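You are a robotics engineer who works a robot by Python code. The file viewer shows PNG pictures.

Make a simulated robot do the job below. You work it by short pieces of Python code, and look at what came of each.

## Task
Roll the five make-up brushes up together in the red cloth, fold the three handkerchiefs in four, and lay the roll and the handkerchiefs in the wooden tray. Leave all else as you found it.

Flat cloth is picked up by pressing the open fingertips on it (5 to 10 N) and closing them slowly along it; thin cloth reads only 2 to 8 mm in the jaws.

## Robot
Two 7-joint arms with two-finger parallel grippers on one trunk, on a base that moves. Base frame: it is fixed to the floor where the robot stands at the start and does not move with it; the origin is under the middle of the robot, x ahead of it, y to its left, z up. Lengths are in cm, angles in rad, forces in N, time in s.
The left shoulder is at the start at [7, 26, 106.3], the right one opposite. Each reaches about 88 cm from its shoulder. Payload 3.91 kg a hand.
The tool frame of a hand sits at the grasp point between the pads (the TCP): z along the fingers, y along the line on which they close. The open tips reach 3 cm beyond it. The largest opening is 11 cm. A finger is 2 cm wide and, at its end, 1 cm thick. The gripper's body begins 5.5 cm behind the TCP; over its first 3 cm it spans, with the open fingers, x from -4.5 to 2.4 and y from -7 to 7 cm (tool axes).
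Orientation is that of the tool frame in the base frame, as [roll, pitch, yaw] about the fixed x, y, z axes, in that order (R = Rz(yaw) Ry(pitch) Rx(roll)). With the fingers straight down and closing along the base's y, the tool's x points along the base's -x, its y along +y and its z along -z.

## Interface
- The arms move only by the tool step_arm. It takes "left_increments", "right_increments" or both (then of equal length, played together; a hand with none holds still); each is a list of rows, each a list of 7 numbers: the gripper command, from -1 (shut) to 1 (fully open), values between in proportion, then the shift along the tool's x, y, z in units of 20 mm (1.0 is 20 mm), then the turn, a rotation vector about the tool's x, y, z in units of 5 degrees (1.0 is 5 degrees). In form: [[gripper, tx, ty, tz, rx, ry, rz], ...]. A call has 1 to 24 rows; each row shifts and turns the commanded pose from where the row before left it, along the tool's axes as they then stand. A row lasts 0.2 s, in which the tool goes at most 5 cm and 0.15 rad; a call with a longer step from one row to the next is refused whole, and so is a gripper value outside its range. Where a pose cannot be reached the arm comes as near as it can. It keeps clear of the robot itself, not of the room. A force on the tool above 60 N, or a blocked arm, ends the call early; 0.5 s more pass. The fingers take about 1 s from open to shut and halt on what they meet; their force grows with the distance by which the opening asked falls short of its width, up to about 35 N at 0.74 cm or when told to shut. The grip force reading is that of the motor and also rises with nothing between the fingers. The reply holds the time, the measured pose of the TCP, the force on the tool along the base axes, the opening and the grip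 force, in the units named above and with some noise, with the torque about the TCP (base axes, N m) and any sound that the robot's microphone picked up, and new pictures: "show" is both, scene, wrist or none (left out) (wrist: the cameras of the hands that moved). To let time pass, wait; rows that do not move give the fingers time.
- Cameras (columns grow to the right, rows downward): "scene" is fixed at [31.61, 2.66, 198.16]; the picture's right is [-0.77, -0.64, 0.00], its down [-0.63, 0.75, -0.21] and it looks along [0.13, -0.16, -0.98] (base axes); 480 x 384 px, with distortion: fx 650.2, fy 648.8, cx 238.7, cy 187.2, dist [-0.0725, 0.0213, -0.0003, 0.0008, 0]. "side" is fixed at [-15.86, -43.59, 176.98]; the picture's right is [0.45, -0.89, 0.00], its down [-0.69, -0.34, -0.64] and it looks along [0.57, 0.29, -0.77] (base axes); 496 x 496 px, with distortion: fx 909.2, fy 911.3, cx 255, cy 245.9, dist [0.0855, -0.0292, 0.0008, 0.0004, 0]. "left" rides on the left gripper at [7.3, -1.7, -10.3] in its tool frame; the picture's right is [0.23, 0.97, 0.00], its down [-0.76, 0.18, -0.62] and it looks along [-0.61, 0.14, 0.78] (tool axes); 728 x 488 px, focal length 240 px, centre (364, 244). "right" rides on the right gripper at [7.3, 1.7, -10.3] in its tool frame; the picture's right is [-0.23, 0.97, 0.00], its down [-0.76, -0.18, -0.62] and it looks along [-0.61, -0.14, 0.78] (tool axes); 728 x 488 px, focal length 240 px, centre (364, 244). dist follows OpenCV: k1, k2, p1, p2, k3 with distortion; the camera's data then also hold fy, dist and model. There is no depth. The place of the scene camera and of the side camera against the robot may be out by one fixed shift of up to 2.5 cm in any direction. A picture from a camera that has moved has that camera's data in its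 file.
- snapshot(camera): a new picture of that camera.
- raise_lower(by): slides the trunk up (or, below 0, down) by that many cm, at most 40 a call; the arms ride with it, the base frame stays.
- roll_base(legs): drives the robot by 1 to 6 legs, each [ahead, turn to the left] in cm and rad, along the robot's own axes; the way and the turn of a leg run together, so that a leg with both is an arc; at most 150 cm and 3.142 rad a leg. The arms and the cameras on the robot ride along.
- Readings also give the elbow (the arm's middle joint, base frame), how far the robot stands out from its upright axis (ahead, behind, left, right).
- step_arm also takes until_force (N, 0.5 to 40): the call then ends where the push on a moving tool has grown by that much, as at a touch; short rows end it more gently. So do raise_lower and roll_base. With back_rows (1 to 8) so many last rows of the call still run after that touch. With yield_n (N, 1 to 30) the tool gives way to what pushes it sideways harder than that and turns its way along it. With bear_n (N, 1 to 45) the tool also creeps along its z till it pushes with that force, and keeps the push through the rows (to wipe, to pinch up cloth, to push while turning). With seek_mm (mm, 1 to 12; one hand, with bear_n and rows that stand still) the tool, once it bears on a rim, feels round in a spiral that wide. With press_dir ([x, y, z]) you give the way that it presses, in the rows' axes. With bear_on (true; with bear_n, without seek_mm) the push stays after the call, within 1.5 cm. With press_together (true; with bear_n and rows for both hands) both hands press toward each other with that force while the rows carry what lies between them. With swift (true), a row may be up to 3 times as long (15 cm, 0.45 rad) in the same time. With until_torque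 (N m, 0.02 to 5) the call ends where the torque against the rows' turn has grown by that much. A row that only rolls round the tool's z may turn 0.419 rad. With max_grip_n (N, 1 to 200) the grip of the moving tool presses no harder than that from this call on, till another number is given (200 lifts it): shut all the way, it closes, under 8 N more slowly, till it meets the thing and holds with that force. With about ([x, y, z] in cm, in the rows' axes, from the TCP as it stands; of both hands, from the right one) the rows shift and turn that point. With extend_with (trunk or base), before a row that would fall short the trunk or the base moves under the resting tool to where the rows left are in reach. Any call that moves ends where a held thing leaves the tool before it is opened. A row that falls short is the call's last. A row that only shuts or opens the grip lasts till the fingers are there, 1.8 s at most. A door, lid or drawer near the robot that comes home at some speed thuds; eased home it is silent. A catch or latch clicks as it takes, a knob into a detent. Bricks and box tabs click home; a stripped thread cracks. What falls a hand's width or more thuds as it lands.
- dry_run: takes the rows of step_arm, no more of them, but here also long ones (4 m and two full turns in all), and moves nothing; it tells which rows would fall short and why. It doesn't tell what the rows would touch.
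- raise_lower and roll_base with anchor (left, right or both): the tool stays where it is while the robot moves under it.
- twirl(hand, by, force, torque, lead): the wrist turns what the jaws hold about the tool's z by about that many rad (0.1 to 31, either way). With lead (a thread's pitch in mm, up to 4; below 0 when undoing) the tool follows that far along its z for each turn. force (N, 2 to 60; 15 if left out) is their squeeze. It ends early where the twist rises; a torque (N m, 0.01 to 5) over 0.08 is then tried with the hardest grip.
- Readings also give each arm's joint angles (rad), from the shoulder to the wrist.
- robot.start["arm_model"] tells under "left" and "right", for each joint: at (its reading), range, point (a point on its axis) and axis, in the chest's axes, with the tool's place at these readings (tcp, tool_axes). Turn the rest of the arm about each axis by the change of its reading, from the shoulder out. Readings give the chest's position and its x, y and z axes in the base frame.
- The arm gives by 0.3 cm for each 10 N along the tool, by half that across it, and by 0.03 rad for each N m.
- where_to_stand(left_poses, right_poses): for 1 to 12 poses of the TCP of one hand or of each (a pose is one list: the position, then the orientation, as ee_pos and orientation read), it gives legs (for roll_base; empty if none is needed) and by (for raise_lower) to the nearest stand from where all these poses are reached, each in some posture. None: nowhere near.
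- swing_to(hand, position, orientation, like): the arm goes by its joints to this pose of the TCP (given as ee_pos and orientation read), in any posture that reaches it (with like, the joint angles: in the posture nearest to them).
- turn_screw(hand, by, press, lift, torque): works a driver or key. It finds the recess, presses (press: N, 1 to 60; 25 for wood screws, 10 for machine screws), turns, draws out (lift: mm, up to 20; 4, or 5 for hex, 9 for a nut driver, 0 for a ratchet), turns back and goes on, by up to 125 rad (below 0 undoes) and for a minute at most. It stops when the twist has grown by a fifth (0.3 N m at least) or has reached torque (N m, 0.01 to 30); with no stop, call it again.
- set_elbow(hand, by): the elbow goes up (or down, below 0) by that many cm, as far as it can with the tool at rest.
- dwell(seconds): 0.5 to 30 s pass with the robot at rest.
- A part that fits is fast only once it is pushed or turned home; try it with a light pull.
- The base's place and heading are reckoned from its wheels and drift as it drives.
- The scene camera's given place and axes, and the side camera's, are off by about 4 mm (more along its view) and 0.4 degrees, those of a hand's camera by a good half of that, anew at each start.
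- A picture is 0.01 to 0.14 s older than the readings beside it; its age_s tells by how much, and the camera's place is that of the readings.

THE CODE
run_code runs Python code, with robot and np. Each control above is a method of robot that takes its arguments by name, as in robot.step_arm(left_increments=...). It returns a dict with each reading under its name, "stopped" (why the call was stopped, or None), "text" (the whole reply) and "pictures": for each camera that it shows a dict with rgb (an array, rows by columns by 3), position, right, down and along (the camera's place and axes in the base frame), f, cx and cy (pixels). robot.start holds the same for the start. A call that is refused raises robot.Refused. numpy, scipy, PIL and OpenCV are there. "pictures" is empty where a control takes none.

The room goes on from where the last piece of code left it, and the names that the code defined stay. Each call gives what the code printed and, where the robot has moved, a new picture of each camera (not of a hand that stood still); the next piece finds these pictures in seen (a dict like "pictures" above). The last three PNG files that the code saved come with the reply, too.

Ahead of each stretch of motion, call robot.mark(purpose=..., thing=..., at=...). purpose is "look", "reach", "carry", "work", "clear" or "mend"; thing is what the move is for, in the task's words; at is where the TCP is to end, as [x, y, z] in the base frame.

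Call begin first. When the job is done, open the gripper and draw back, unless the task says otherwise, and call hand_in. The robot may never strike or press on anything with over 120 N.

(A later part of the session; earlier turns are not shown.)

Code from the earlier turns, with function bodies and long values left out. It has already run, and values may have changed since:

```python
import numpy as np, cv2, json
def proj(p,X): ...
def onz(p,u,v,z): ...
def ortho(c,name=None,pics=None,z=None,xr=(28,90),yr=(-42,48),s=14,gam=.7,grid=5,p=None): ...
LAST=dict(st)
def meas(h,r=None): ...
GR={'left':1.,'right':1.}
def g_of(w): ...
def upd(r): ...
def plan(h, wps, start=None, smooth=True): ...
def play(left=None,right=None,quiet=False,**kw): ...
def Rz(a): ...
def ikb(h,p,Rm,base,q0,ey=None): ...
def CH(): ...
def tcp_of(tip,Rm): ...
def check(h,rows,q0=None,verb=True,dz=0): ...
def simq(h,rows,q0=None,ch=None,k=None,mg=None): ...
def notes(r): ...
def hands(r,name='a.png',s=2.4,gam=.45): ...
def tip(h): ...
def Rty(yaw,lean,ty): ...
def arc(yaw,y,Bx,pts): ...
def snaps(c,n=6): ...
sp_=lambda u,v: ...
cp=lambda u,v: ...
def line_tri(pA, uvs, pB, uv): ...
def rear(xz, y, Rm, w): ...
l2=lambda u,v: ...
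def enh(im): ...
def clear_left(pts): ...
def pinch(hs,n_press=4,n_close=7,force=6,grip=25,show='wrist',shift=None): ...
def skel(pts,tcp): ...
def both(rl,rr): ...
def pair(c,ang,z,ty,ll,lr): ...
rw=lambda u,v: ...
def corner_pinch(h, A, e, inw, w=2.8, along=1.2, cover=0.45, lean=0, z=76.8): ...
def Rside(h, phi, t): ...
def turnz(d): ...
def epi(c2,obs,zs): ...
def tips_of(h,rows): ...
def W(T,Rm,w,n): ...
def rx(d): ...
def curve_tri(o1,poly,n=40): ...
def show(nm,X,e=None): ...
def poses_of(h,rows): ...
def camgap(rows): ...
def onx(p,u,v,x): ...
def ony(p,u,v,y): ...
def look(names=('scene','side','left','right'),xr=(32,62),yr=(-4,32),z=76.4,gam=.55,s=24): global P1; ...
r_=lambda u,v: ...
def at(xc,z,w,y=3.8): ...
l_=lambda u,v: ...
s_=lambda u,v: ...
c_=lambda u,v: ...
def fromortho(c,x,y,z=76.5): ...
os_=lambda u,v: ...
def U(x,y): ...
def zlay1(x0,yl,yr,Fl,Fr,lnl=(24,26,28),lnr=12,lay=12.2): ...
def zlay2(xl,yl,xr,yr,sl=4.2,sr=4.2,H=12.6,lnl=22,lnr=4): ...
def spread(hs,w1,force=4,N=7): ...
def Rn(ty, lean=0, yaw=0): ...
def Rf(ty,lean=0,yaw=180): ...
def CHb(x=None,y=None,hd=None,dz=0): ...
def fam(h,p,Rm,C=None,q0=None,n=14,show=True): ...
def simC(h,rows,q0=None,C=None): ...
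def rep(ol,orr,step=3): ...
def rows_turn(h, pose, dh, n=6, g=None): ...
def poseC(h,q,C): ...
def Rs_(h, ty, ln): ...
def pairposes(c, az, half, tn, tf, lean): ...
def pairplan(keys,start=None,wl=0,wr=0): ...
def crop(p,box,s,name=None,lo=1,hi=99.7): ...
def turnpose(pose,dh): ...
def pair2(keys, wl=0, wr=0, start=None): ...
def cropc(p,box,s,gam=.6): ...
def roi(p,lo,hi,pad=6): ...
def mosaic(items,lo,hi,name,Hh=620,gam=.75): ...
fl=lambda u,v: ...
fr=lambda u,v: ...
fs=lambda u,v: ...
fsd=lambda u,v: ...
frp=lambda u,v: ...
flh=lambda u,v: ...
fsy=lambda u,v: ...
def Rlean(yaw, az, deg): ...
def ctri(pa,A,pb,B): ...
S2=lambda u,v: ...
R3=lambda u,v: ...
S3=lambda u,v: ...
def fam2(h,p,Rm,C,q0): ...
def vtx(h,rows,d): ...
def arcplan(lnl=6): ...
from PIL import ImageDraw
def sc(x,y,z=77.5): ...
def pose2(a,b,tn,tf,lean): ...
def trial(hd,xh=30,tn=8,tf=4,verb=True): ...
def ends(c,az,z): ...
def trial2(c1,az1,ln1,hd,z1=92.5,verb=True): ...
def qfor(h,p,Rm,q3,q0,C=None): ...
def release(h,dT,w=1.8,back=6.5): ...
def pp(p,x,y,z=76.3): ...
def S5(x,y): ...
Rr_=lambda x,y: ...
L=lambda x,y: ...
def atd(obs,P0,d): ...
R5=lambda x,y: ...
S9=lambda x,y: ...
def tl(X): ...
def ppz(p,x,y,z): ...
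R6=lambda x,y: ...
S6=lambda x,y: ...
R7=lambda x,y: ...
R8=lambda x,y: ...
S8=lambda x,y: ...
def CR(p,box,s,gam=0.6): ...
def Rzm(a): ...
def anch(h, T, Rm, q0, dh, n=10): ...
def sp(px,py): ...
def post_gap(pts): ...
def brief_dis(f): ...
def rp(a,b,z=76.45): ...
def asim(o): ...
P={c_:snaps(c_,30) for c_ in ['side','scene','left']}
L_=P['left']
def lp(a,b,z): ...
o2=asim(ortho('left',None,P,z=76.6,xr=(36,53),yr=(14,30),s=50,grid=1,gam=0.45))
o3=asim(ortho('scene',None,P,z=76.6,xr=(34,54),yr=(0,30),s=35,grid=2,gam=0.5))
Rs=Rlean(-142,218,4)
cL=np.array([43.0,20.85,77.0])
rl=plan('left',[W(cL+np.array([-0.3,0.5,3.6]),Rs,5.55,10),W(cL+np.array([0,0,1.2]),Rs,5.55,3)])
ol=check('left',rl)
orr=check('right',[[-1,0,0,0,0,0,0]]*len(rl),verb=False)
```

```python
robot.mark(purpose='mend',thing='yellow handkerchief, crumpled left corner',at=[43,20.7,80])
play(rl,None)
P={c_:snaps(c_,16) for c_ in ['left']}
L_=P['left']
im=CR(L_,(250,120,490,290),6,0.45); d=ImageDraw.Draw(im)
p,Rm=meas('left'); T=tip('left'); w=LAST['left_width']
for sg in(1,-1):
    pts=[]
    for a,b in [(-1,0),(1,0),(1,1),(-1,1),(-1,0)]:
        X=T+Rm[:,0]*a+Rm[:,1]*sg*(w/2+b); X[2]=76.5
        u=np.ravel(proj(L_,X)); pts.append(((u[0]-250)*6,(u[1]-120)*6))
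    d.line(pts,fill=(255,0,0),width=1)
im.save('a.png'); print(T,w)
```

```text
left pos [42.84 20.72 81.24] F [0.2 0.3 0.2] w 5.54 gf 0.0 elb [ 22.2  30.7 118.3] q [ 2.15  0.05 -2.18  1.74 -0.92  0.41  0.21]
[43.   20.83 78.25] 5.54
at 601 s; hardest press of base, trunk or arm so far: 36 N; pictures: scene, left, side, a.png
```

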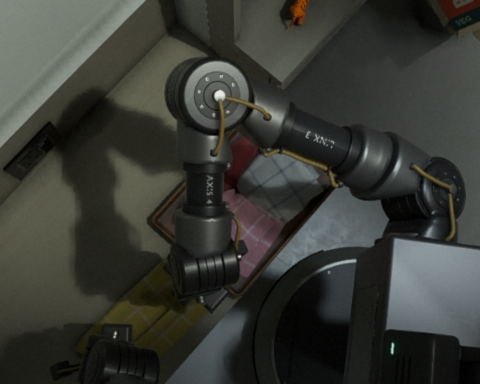

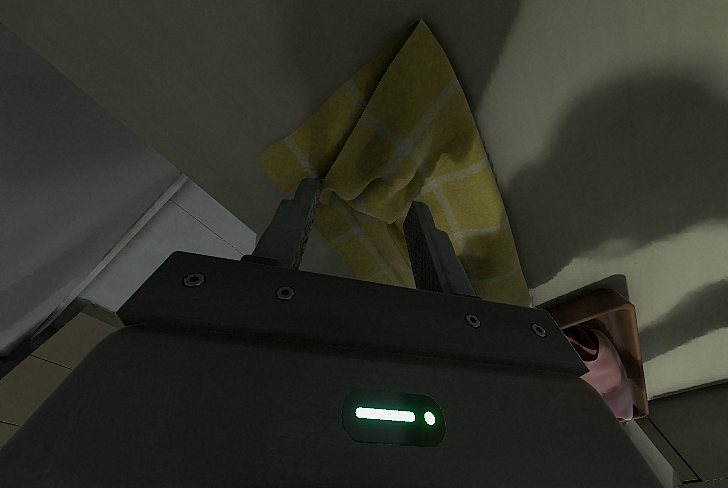

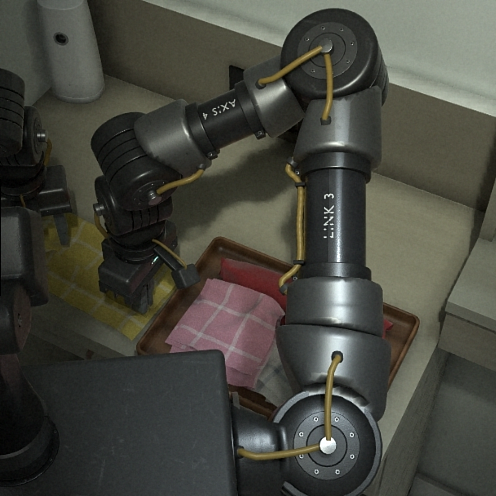

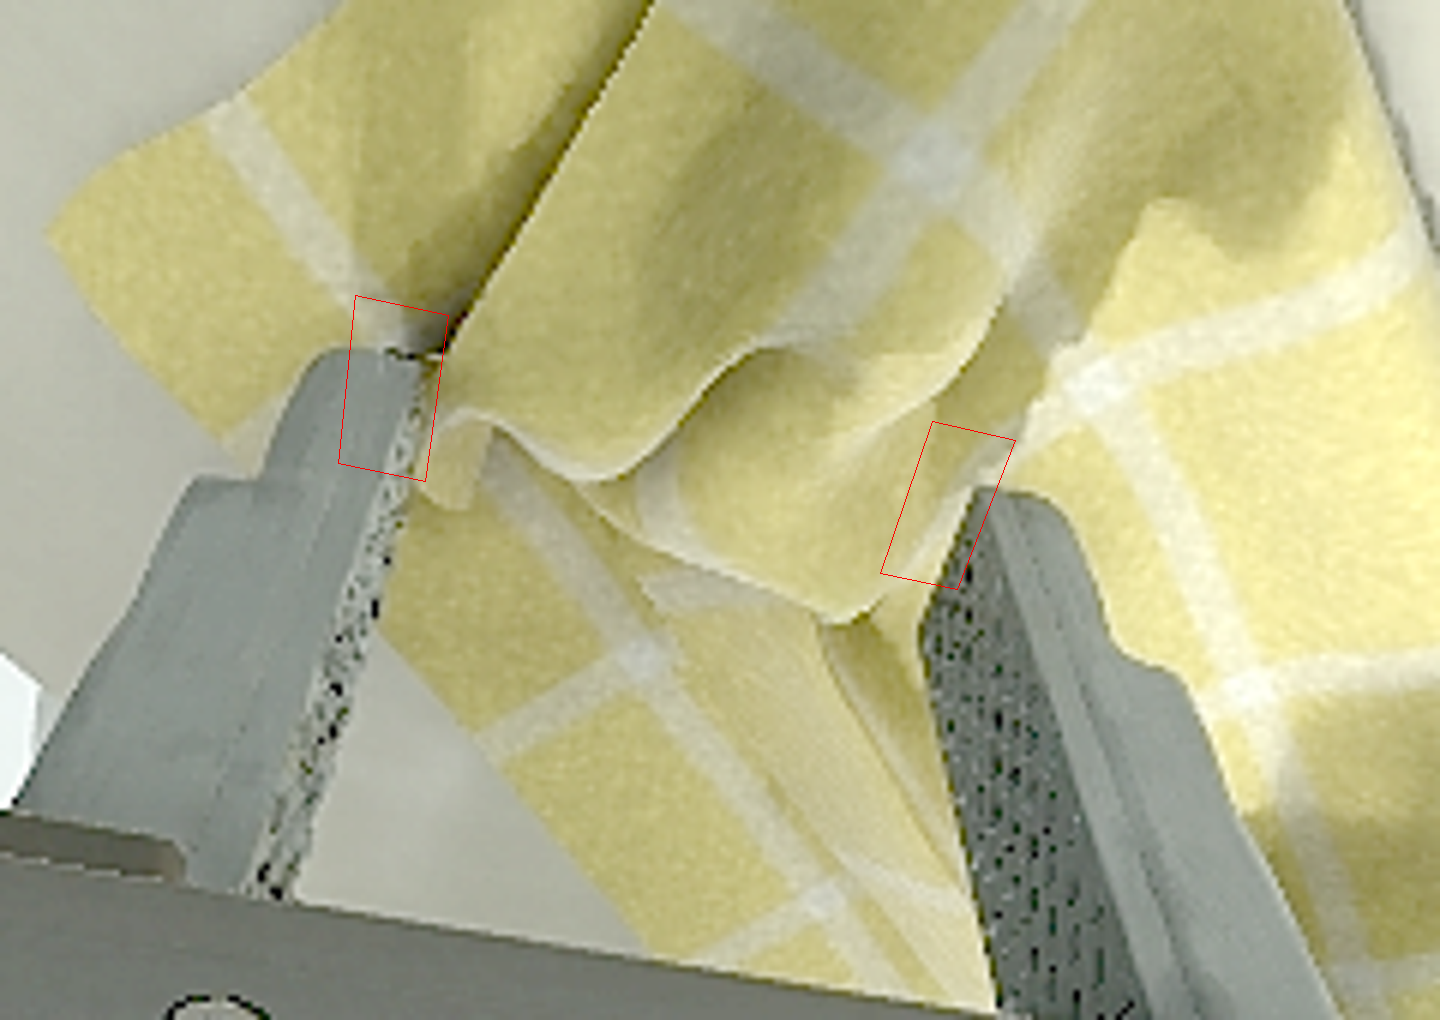

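```python
p,Rm=meas('left');T=tip('left')
T2=T-Rm[:,0]*0.25+Rm[:,1]*0.15; T2[2]=77.0
rl=plan('left',[W(T2,Rs,5.55,2)]); rr=plan('right',[W([40.7,3.0,76.8],Rty(88,3,0),0,2)])
play(rl,rr,quiet=True)
r=spread(['left','right'],{'left':8.6,'right':2.8},force=6,N=9)
P={c_:snaps(c_,12) for c_ in ['left','right','side']}
CR(P['left'],(220,100,490,290),5,0.45).save('a.png')
CR(P['right'],(200,130,480,300),5,0.6).save('b.png')
CR(P['side'],(20,185,180,345),6,0.55).save('c.png')
print(tip('left'),tip('right'))
```

```text
left pos [41.95 21.57 79.19] F [ 1.3 -1.5  6. ] w 8.55 gf 0.0 elb [ 22.2  31.9 117.1] q [ 2.12  0.07 -2.2   1.77 -0.92  0.35  0.2 ]
right pos [39.48  2.98 79.19] F [1.1 0.8 4.4] w 2.84 gf 0.1 elb [ 52.8 -15.7 114.6] q [ 2.02  0.19 -1.89  2.19 -1.11  0.19  2.57]
[42.13 21.7  76.2 ] [39.5   3.12 76.19]
at 605 s; hardest press of base, trunk or arm so far: 36 N; pictures: scene, right, left, side, a.png, b.png, c.png
```

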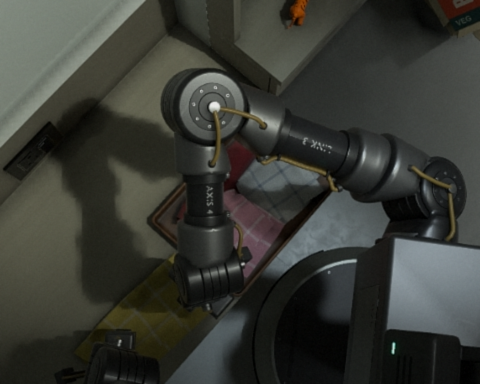

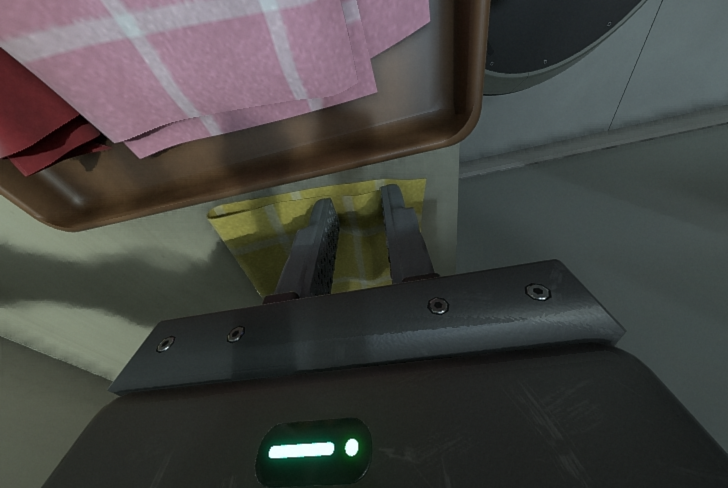

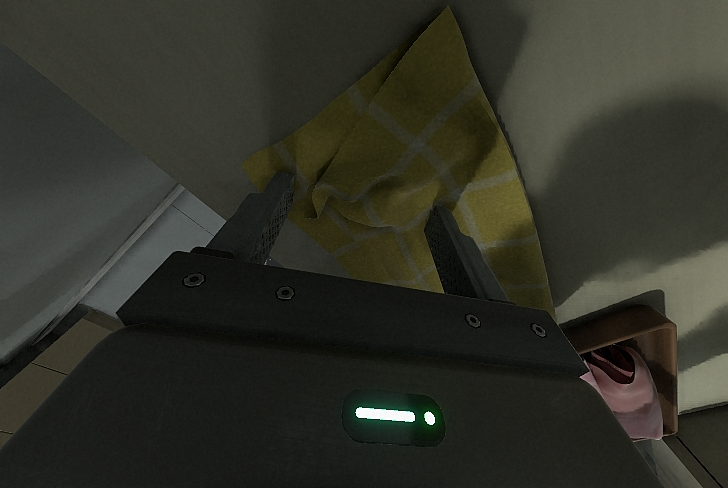

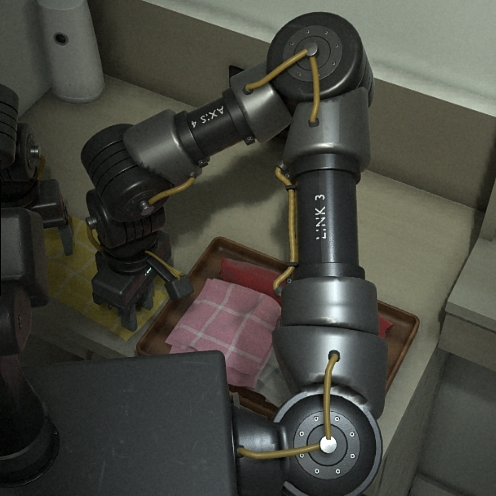

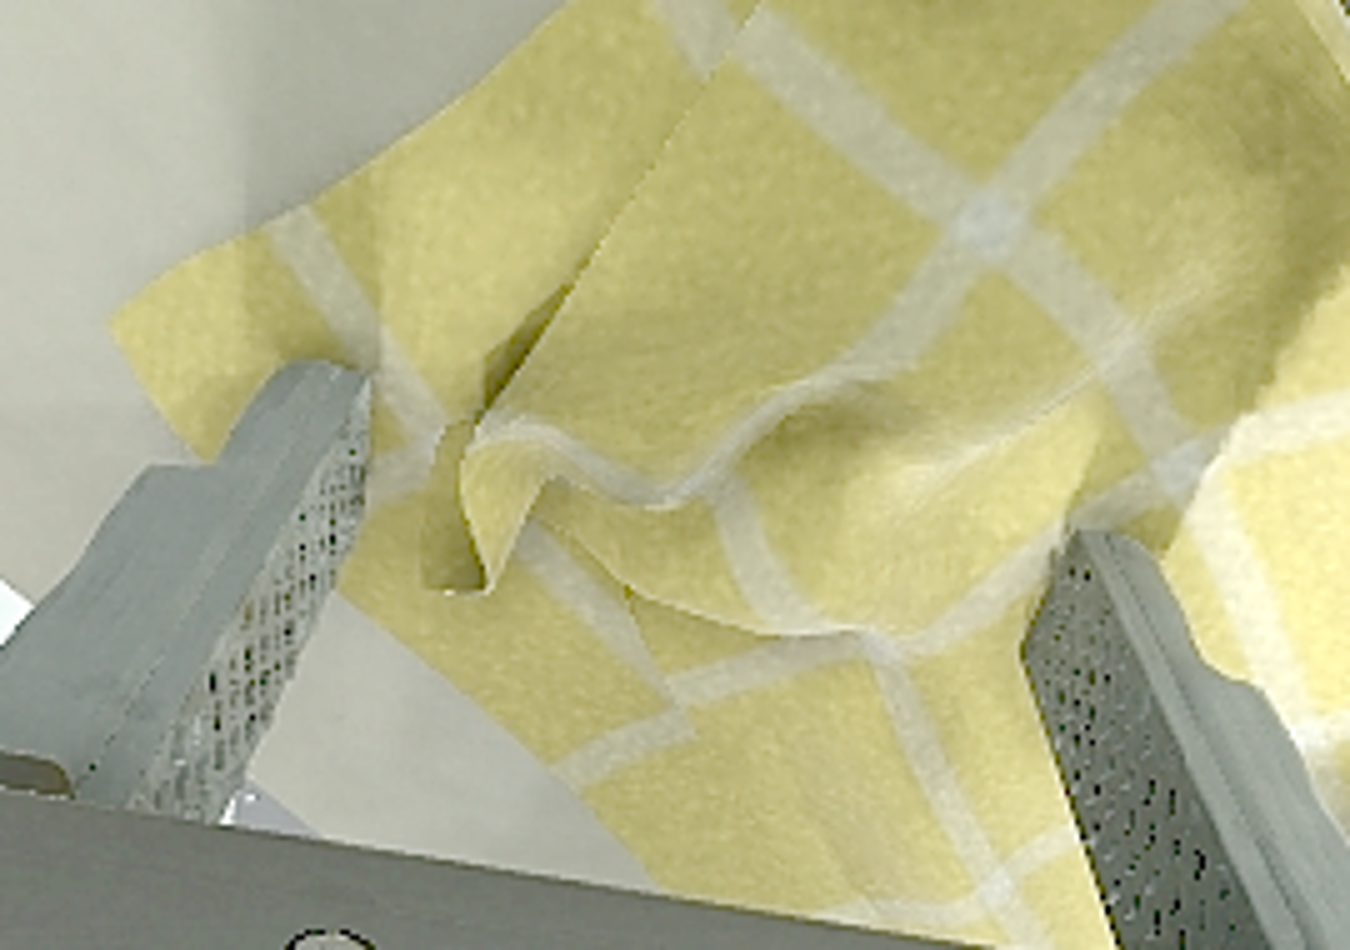

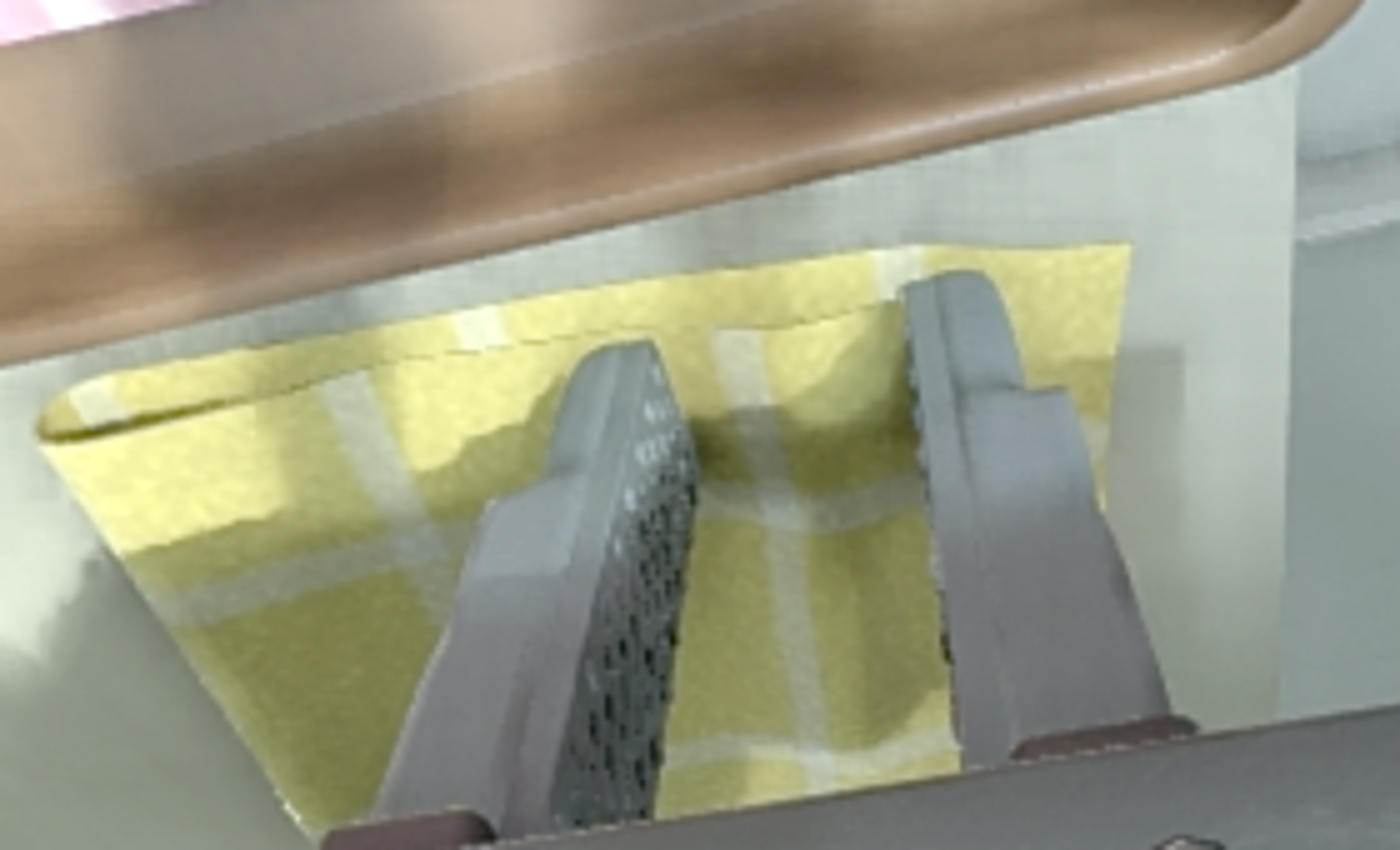

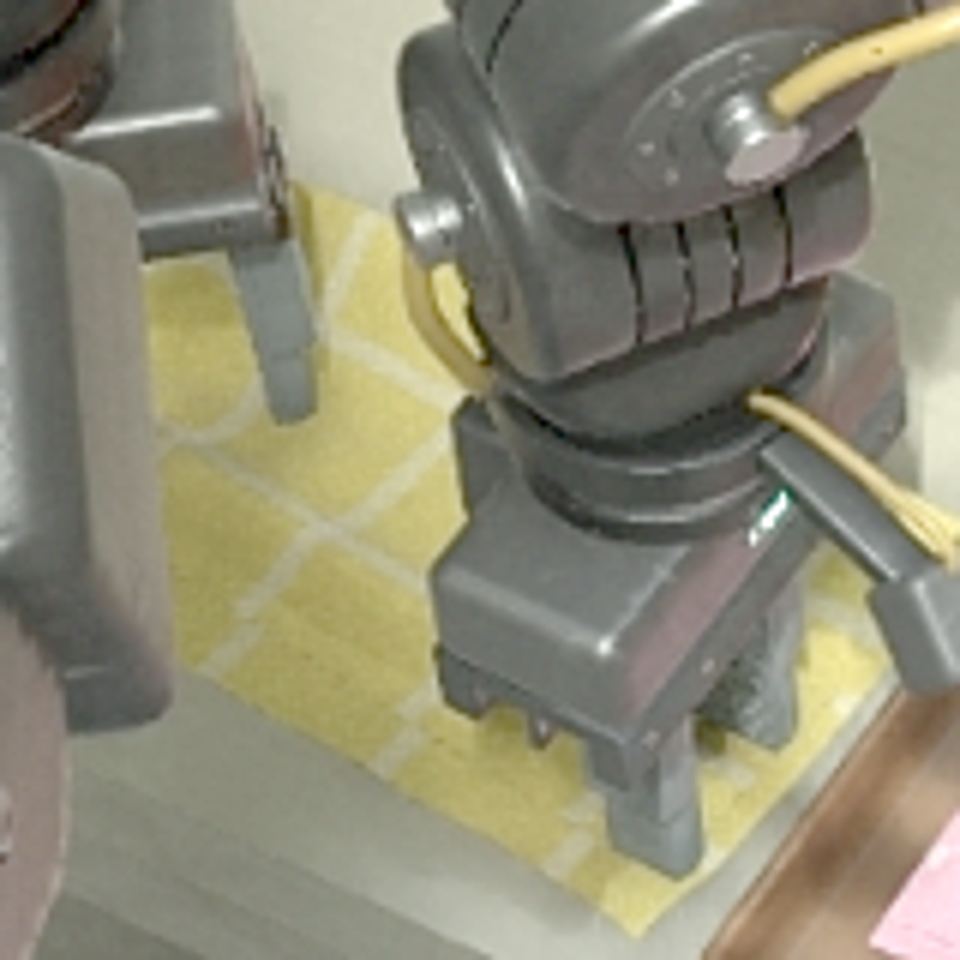

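```python
L_=P['left'];R_=P['right']
def lp(a,b,z): return np.round(onz(L_,220+a/5,100+b/5,z)[:2],1)
for nm,(a,b,z) in {'botcorner':(108,318,76.35),'botcross':(432,440,76.35),'Y1':(425,585,76.7),'tipfold':(487,590,76.8),'sideS1':(490,420,77.6),'side2':(600,245,77.3),'sideS2':(745,25,77.0),'cross22':(990,225,77.6),'arch':(660,500,77.8),'arch2':(860,370,77.6),'hemS':(672,690,76.6),'crossH':(880,650,77),'cross32':(1190,465,76.6),'botS':(565,778,76.35)}.items(): print(nm,lp(a,b,z))
print('foldL',np.round(onz(L_,447,5,76.7),1))
def rp(a,b,z): return np.round(onz(R_,200+a/5,130+b/5,z)[:2],1)
print('R bot corner',rp(1130,244,76.35),'top edge at stripe',rp(735,332,76.6),'fold',rp(38,435,76.6),'bot s1',rp(898,245,76.35),'bot s3',rp(85,380,76.4))
print(np.round(Rn(4,0,-4),2)); brief_dis(Rn); brief_dis(Rf)
```

```text
botcorner [38.6 28.1]
botcross [40.3 24.8]
Y1 [39.  23.6]
tipfold [39.6 23.1]
sideS1 [41.5 24.8]
side2 [43.6 25.3]
sideS2 [45.9 25.9]
cross22 [46.7 23.1]
arch [42.4 23. ]
arch2 [44.9 22.7]
hemS [40.3 20.4]
crossH [42.9 19.4]
cross32 [47.2 18.9]
botS [38.1 20.1]
foldL [50.5 26.6 76.7]
R bot corner [35.7  2.2] top edge at stripe [40.3  2. ] fold [49.2  1.1] bot s1 [38.2  1.5] bot s3 [48.3  0.7]
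[[-1.    0.07  0.07]
 [ 0.07  1.    0.  ]
 [-0.07  0.   -1.  ]]
Rot .from_euler + NULL|self 'x' lean UNARY_NEGATIVE: True ('degrees',) CALL_KW: .as_matrix + NULL|self CALL: Rot .from_euler + NULL|self 'y' ty UNARY_NEGATIVE: True ('degrees',) CALL_KW: .as_matrix + NULL|self CALL: BINARY_OP:@ Rdown + NULL yaw CALL: BINARY_OP:@ RETURN_VALUE:
Rot .from_euler + NULL|self 'x' lean UNARY_NEGATIVE: True ('degrees',) CALL_KW: .as_matrix + NULL|self CALL: Rot .from_euler + NULL|self 'y' ty True ('degrees',) CALL_KW: .as_matrix + NULL|self CALL: BINARY_OP:@ Rdown + NULL yaw CALL: BINARY_OP:@ RETURN_VALUE:
at 605 s; hardest press of base, trunk or arm so far: 36 N; pictures: none, as the robot has not moved
```

```python
T=tip('left'); RN=Rn(2,0,-6)
cL=np.array([43.5,21.6,77.0])
from scipy.spatial.transform import Slerp
rl=plan('left',[W(T+np.array([0,-0.1,3.2]),Rlean(-135,218,4),8.3,3),W([43,21.3,80.6],Rlean(-72,230,4),6.2,9),W(cL+np.array([0,0,2.6]),RN,4.7,9),W(cL+np.array([0,0,1.4]),RN,4.7,2)])
ol=check('left',rl); cl=min(clear_left(x[1])[1] for x in ol); print(cl,max(x[0][6] for x in ol))
orr=check('right',[[GR['right'],0,0,0,0,0,0]]*len(rl),verb=False); rep(ol,orr,4)
print(max(np.linalg.norm(r[4:])*5 for r in np.array(rl)))
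```

```text
left: end elbow [ 22.58  34.3  113.46] q [ 1.99  0.13 -1.94  1.64 -1.21  0.37  2.41] err 0.00 elbow ymax/xmax 34.3/22.6 gaps wall/dryer [0.6  5.27]
5.272029617208414 2.414697433806308
0 [ 2.12  0.08 -2.18  1.77 -0.93  0.37  0.24] [ 22.  32. 117.] 0.0 | [ 2.02  0.19 -1.89  2.19 -1.11  0.19  2.57] [ 53. -16. 115.] 0.0 18.3
4 [ 2.15  0.09 -2.12  1.75 -1.01  0.42  0.54] [ 21.  32. 119.] 0.0 | [ 2.02  0.19 -1.89  2.19 -1.11  0.19  2.57] [ 53. -16. 115.] 0.0 18.5
8 [ 2.13  0.09 -2.06  1.72 -1.08  0.42  0.99] [ 22.  32. 118.] 0.0 | [ 2.02  0.19 -1.89  2.19 -1.11  0.19  2.57] [ 53. -16. 115.] 0.0 18.2
12 [ 2.09  0.1  -2.01  1.68 -1.16  0.41  1.45] [ 22.  32. 117.] 0.0 | [ 2.02  0.19 -1.89  2.19 -1.11  0.19  2.57] [ 53. -16. 115.] 0.0 18.1
16 [ 2.04  0.11 -1.95  1.64 -1.22  0.41  1.92] [ 22.  33. 115.] 0.0 | [ 2.02  0.19 -1.89  2.19 -1.11  0.19  2.57] [ 53. -16. 115.] 0.0 18.9
20 [ 2.    0.14 -1.92  1.63 -1.24  0.38  2.4 ] [ 22.  34. 114.] 0.0 | [ 2.02  0.19 -1.89  2.19 -1.11  0.19  2.57] [ 53. -16. 115.] 0.0 19.4
22 [ 1.99  0.13 -1.94  1.64 -1.21  0.37  2.41] [ 23.  34. 113.] 0.0 | [ 2.02  0.19 -1.89  2.19 -1.11  0.19  2.57] [ 53. -16. 115.] 0.0 19.4
7.346515389334539
at 605 s; hardest press of base, trunk or arm so far: 36 N; pictures: none, as the robot has not moved
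```

```python
robot.mark(purpose='mend',thing='yellow handkerchief, crumpled left corner',at=[43.5,21.6,80])
play(plan('left',[W(T+np.array([0,-0.1,3.4]),Rlean(-135,218,4),8.3,3)]),None,quiet=True)
upd(robot.set_elbow(hand='left',by=4)); print(LAST['left_elbow'])
RN=Rn(2,0,-6)
rl=plan('left',[W([43,21.3,80.6],Rlean(-72,230,4),6.2,9),W(cL+np.array([0,0,2.6]),RN,4.7,9),W(cL+np.array([0,0,1.5]),RN,4.7,2)])
ol=check('left',rl); cl=min(clear_left(x[1])[1] for x in ol); ym=max(x[1][3][1] for x in ol)
orr=check('right',[[GR['right'],0,0,0,0,0,0]]*len(rl),verb=False); rep(ol,orr,6)
if cl>2 and ym<32.5:
    play(rl,None)
    L_=snaps('left',16)
    im=CR(L_,(220,100,500,290),5,0.45); d=ImageDraw.Draw(im)
    p,Rm=meas('left'); T=tip('left'); w=LAST['left_width']
    for sg in(1,-1):
        pts=[]
        for a,b in [(-1,0),(1,0),(1,1),(-1,1),(-1,0)]:
            X=T+Rm[:,0]*a+Rm[:,1]*sg*(w/2+b); X[2]=77.0
            u=np.ravel(proj(L_,X)); pts.append(((u[0]-220)*5,(u[1]-100)*5))
        d.line(pts,fill=(255,0,0),width=1)
    im.save('a.png'); print(T,w)
```

```text
[20.7, 27.2, 122.4]
left: end elbow [ 22.4   33.68 114.59] q [ 2.03  0.12 -2.    1.65 -1.14  0.4   2.44] err 0.00 elbow ymax/xmax 33.7/22.4 gaps wall/dryer [1.22 5.42]
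0 [ 2.27  0.   -2.35  1.79 -0.72  0.47  0.52] [ 21.  28. 122.] 0.0 | [ 2.02  0.19 -1.89  2.2  -1.11  0.19  2.57] [ 53. -16. 115.] 0.0 18.6
6 [ 2.19  0.06 -2.17  1.73 -0.96  0.46  1.16] [ 21.  30. 119.] 0.0 | [ 2.02  0.19 -1.89  2.2  -1.11  0.19  2.57] [ 53. -16. 115.] 0.0 18.1
12 [ 2.12  0.08 -2.07  1.67 -1.08  0.46  1.84] [ 22.  32. 117.] 0.0 | [ 2.02  0.19 -1.89  2.2  -1.11  0.19  2.57] [ 53. -16. 115.] 0.0 18.6
18 [ 2.04  0.12 -2.    1.65 -1.15  0.41  2.44] [ 22.  34. 115.] 0.0 | [ 2.02  0.19 -1.89  2.2  -1.11  0.19  2.57] [ 53. -16. 115.] 0.0 19.5
19 [ 2.03  0.12 -2.    1.65 -1.14  0.4   2.44] [ 22.  34. 115.] 0.0 | [ 2.03  0.19 -1.89  2.2  -1.11  0.19  2.57] [ 53. -16. 115.] 0.0 19.5
at 607 s; hardest press of base, trunk or arm so far: 36 N; pictures: scene, left, side
```

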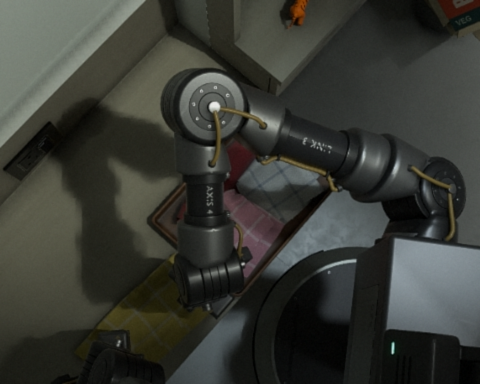

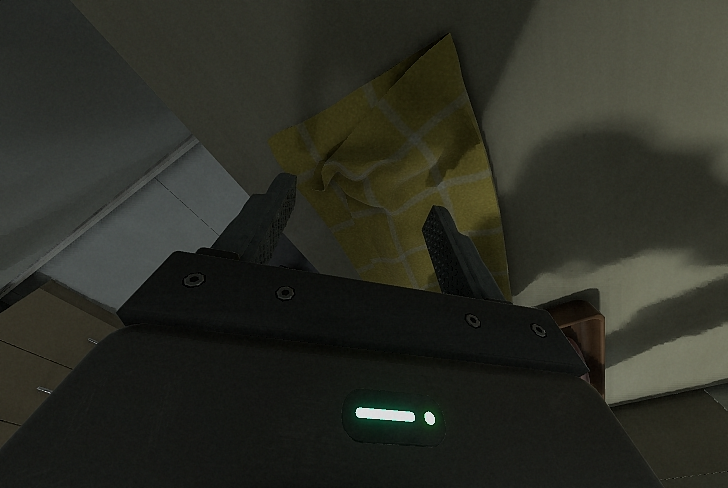

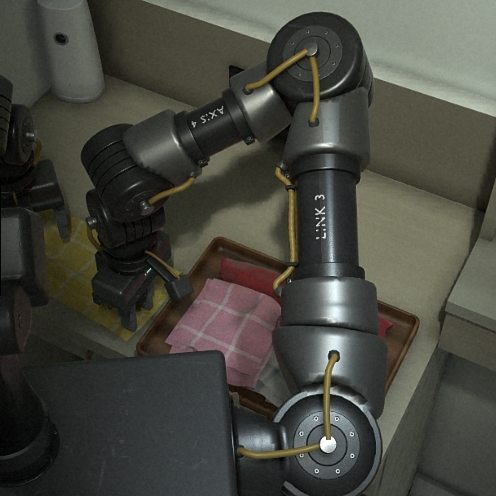

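```python
P['left']=snaps('left',30); L_=P['left']
CR(L_,(262,110,422,240),9,0.45).save('a.png')
o2=asim(ortho('left',None,P,z=76.8,xr=(36,53),yr=(12,30),s=50,grid=1,gam=0.45)); o2.save('b.png')
```

```text
at 607 s; hardest press of base, trunk or arm so far: 36 N; pictures: a.png, b.png
```

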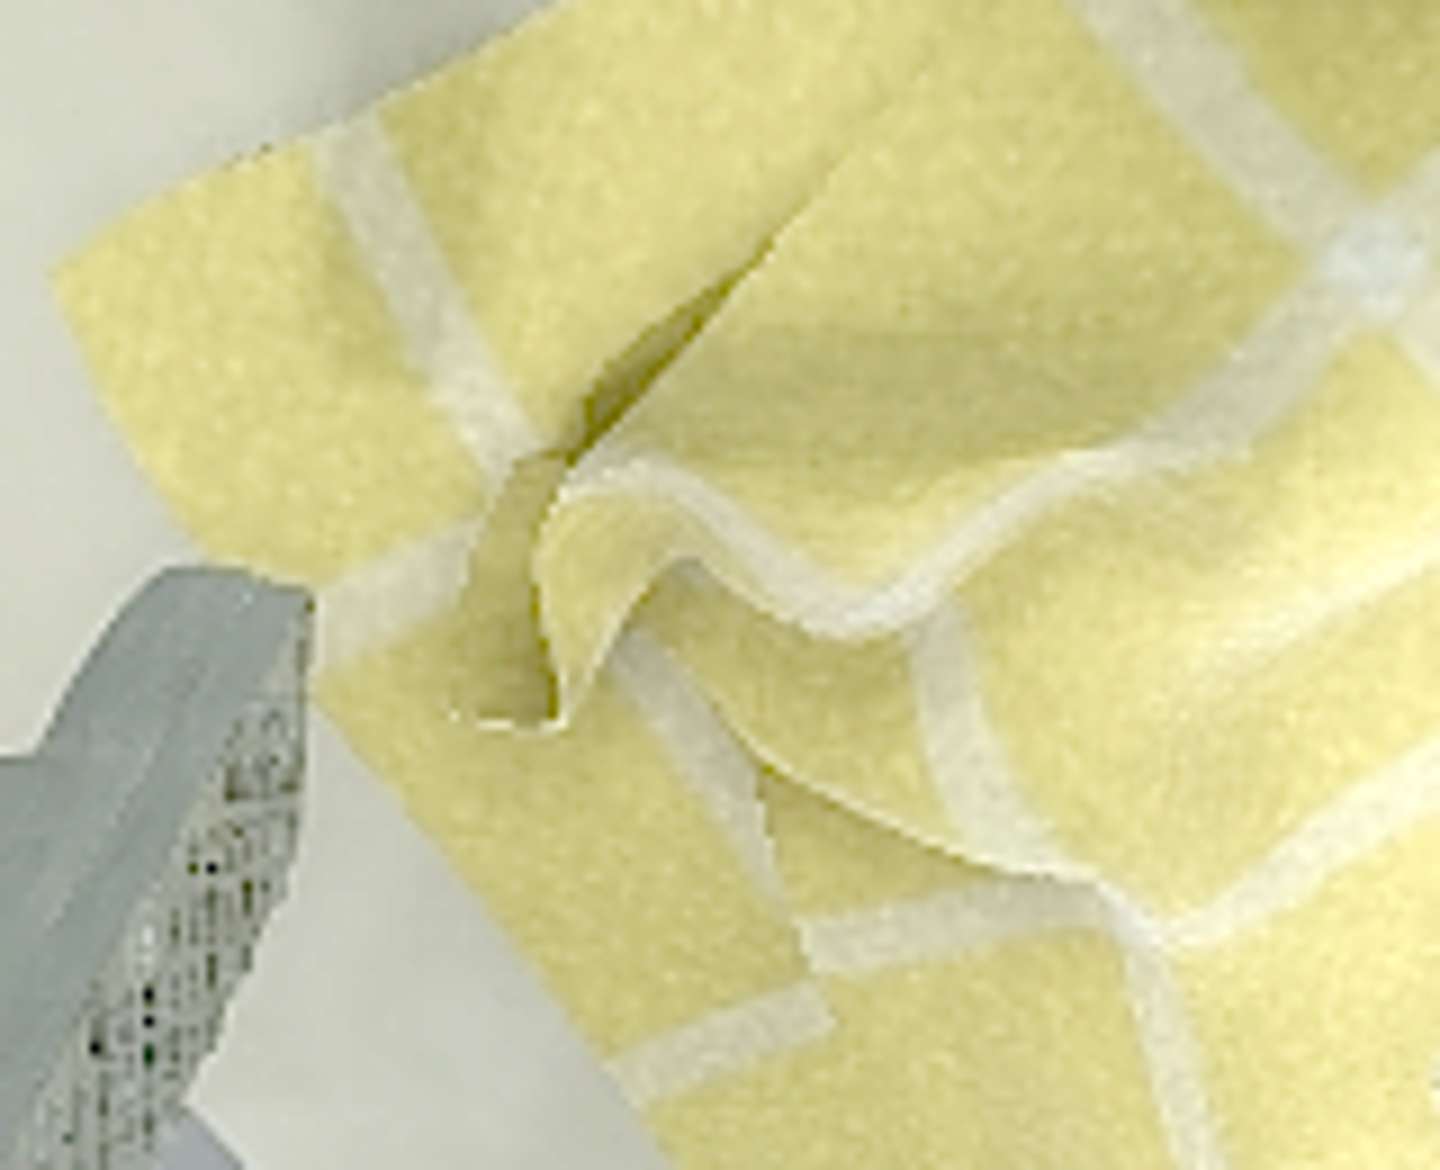

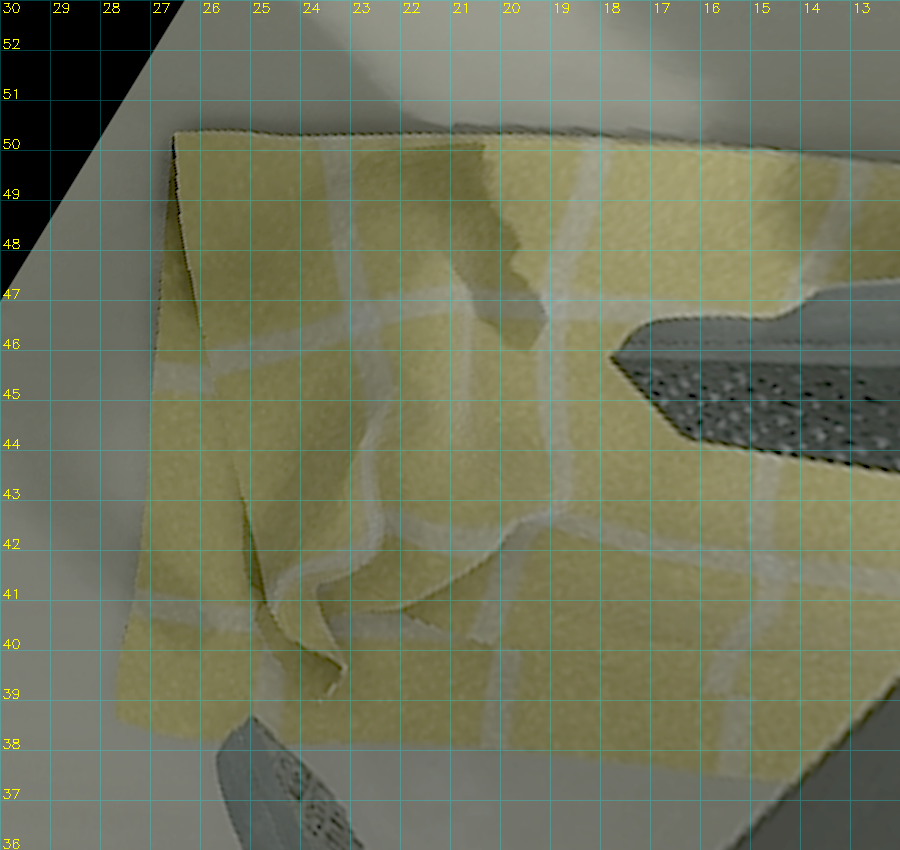

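```python
cL=np.array([42.0,22.1,77.0]); RN=Rlean(-20,160,2)
rl=plan('left',[W([42,21.7,80.3],Rlean(-76,265,7),5.8,8),W(cL+np.array([0,0,3.0]),Rlean(-20,260,7),3.8,8)])
ol=check('left',rl); cl=min(clear_left(x[1])[1] for x in ol); ym=max(x[1][3][1] for x in ol)
orr=check('right',[[GR['right'],0,0,0,0,0,0]]*len(rl),verb=False); rep(ol,orr,6)
if cl>2 and ym<32.5:
    play(rl,None,quiet=True)
    upd(robot.set_elbow(hand='left',by=6)); print(LAST['left_elbow'])
    rl=plan('left',[W(cL+np.array([0,0,1.7]),RN,3.8,3)])
    ol=check('left',rl); ym=max(x[1][3][1] for x in ol)
    if ym<32.5: play(rl,None)
    L_=snaps('left',16)
    im=CR(L_,(220,100,500,290),5,0.45); d=ImageDraw.Draw(im)
    p,Rm=meas('left'); T=tip('left'); w=LAST['left_width']
    for sg in(1,-1):
        pts=[]
        for a,b in [(-1,0),(1,0),(1,1),(-1,1),(-1,0)]:
            X=T+Rm[:,0]*a+Rm[:,1]*sg*(w/2+b); X[2]=77.0
            u=np.ravel(proj(L_,X)); pts.append(((u[0]-220)*5,(u[1]-100)*5))
        d.line(pts,fill=(255,0,0),width=1)
    im.save('a.png'); print(T,w)
```

```text
left: end elbow [ 22.29  31.34 117.3 ] q [ 2.11  0.07 -2.05  1.71 -1.17  0.4   2.26] err 0.00 elbow ymax/xmax 31.3/22.3 gaps wall/dryer [3.56 7.29]
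0 [ 2.28 -0.   -2.35  1.79 -0.72  0.47  0.53] [ 21.  28. 122.] 0.0 | [ 2.02  0.19 -1.89  2.2  -1.11  0.19  2.57] [ 53. -16. 115.] 0.0 18.3
6 [ 2.2   0.02 -2.17  1.73 -1.01  0.46  1.21] [ 22.  29. 120.] 0.0 | [ 2.02  0.19 -1.89  2.2  -1.11  0.19  2.57] [ 53. -16. 115.] 0.0 16.6
12 [ 2.14  0.05 -2.09  1.72 -1.12  0.43  1.91] [ 22.  31. 118.] 0.0 | [ 2.02  0.19 -1.89  2.2  -1.11  0.19  2.57] [ 53. -16. 115.] 0.0 16.8
15 [ 2.11  0.07 -2.05  1.71 -1.17  0.4   2.26] [ 22.  31. 117.] 0.0 | [ 2.03  0.19 -1.89  2.2  -1.11  0.19  2.57] [ 53. -16. 115.] 0.0 16.9
[21.3, 25.6, 122.7]
left: end elbow [ 20.72  30.85 120.04] q [ 2.21  0.06 -2.3   1.76 -0.77  0.49  2.34] err 0.00 elbow ymax/xmax 30.9/21.1 gaps wall/dryer [4.05 6.34]
left pos [41.88 22.08 81.71] F [0.5 0.4 0.3] w 3.73 gf 0.0 elb [ 20.8  30.5 120.2] q [ 2.22  0.06 -2.32  1.76 -0.75  0.5   2.35]
[41.97 22.05 78.71] 3.73
at 613 s; hardest press of base, trunk or arm so far: 36 N; pictures: scene, left, side, a.png
```

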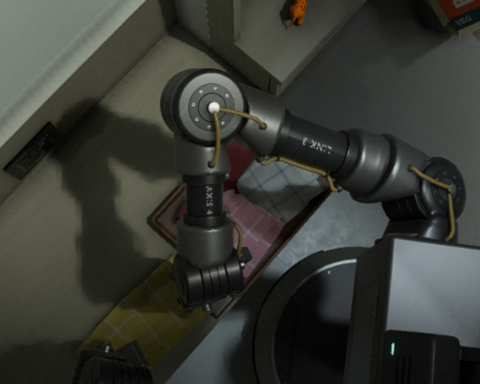

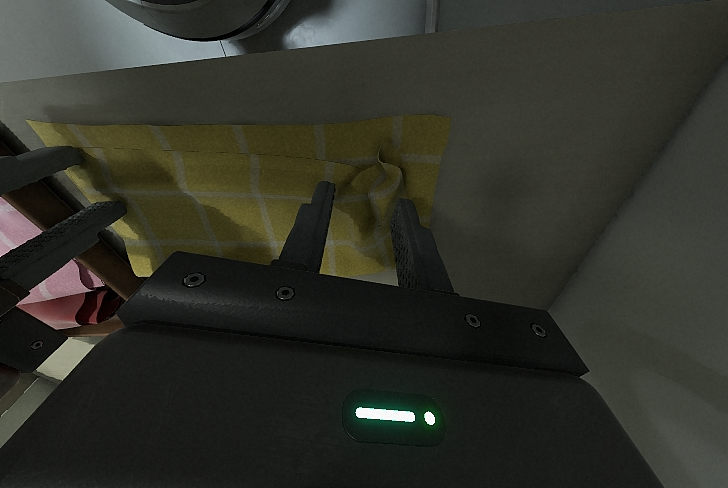

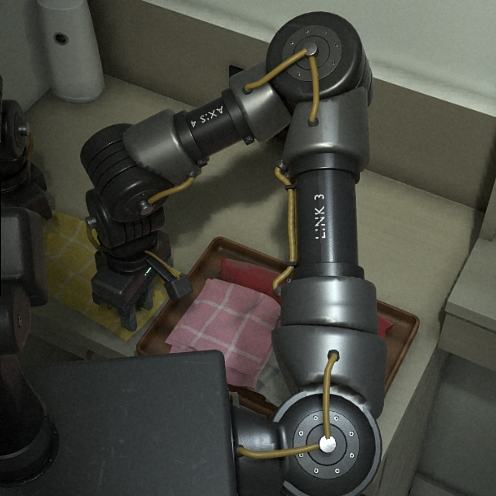

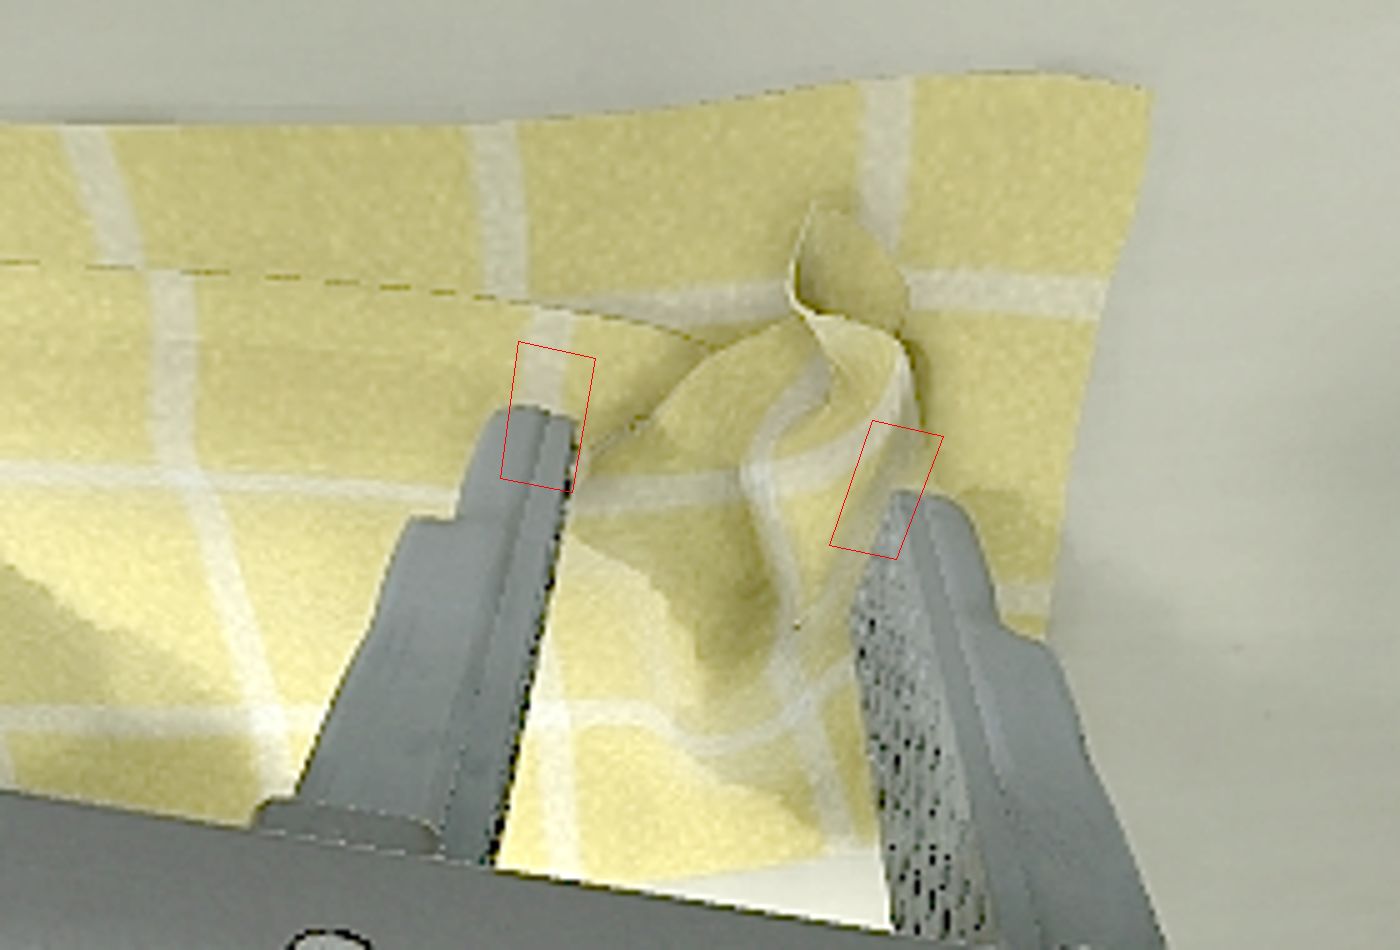

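```python
T=tip('left'); T2=T.copy(); T2[2]=77.0; T2[:2]+=[0.0,-0.1]
play(plan('left',[W(T2,RN,3.8,3)]),None,quiet=True)
print(LAST['left_elbow'])
g0=g_of(3.8); g1=g_of(7.2); N=10
rows=[[g0,0,0,0,0,0,0]]*3+[[float(g0+(g1-g0)*(i+1)/N),0,0.95/2/N,0,0,0,0] for i in range(N)]+[[float(g1),0,0,0,0,0,0]]
ol=check('left',rows); 
if max(x[1][3][1] for x in ol)<33.2:
    play(rows,None,bear_n=7)
    L_=snaps('left',16); P['left']=L_
    CR(L_,(220,80,520,290),5,0.45).save('a.png')
    o2=asim(ortho('left',None,P,z=76.5,xr=(33,53),yr=(-1,31),s=40,grid=1,gam=0.45)); o2.save('b.png')
```

```text
[21.5, 31.9, 118.1]
left: end elbow [ 21.44  33.52 116.53] q [ 2.1   0.12 -2.18  1.72 -0.94  0.42  2.25] err 0.00 elbow ymax/xmax 33.5/21.5 gaps wall/dryer [1.38 6.46]
at 614 s; hardest press of base, trunk or arm so far: 36 N; pictures: scene, left, side
```

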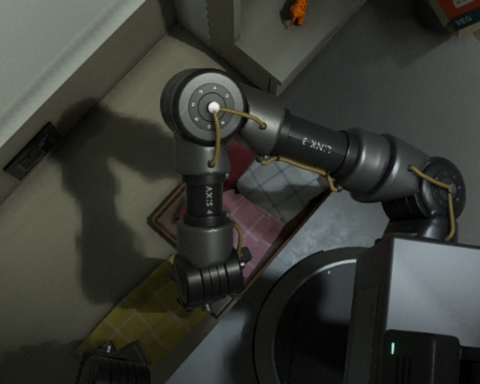

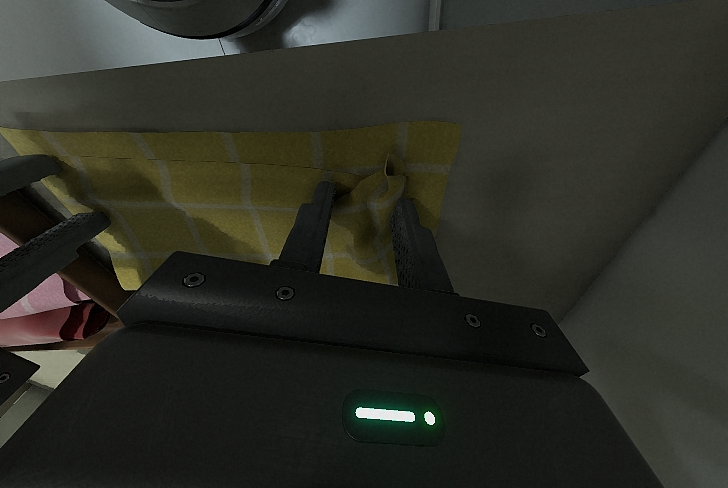

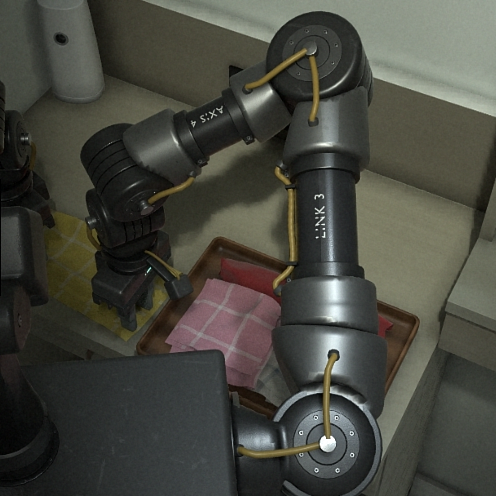

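```python
upd(robot.set_elbow(hand='left',by=5)); print(LAST['left_elbow'],tip('left'))
ol=check('left',rows)
if max(x[1][3][1] for x in ol)<32.6:
    play(rows,None,bear_n=7)
    L_=snaps('left',16); P['left']=L_
    CR(L_,(220,80,520,290),5,0.45).save('a.png')
    o2=asim(ortho('left',None,P,z=76.5,xr=(33,53),yr=(-1,31),s=40,grid=1,gam=0.45)); o2.save('b.png')
```

```text
[21.5, 26.8, 121.8] [41.97 21.99 77.  ]
left: end elbow [ 21.4   33.22 116.87] q [ 2.11  0.11 -2.2   1.72 -0.91  0.43  2.26] err 0.00 elbow ymax/xmax 33.2/21.4 gaps wall/dryer [1.68 6.52]
at 615 s; hardest press of base, trunk or arm so far: 36 N; pictures: scene, side
```

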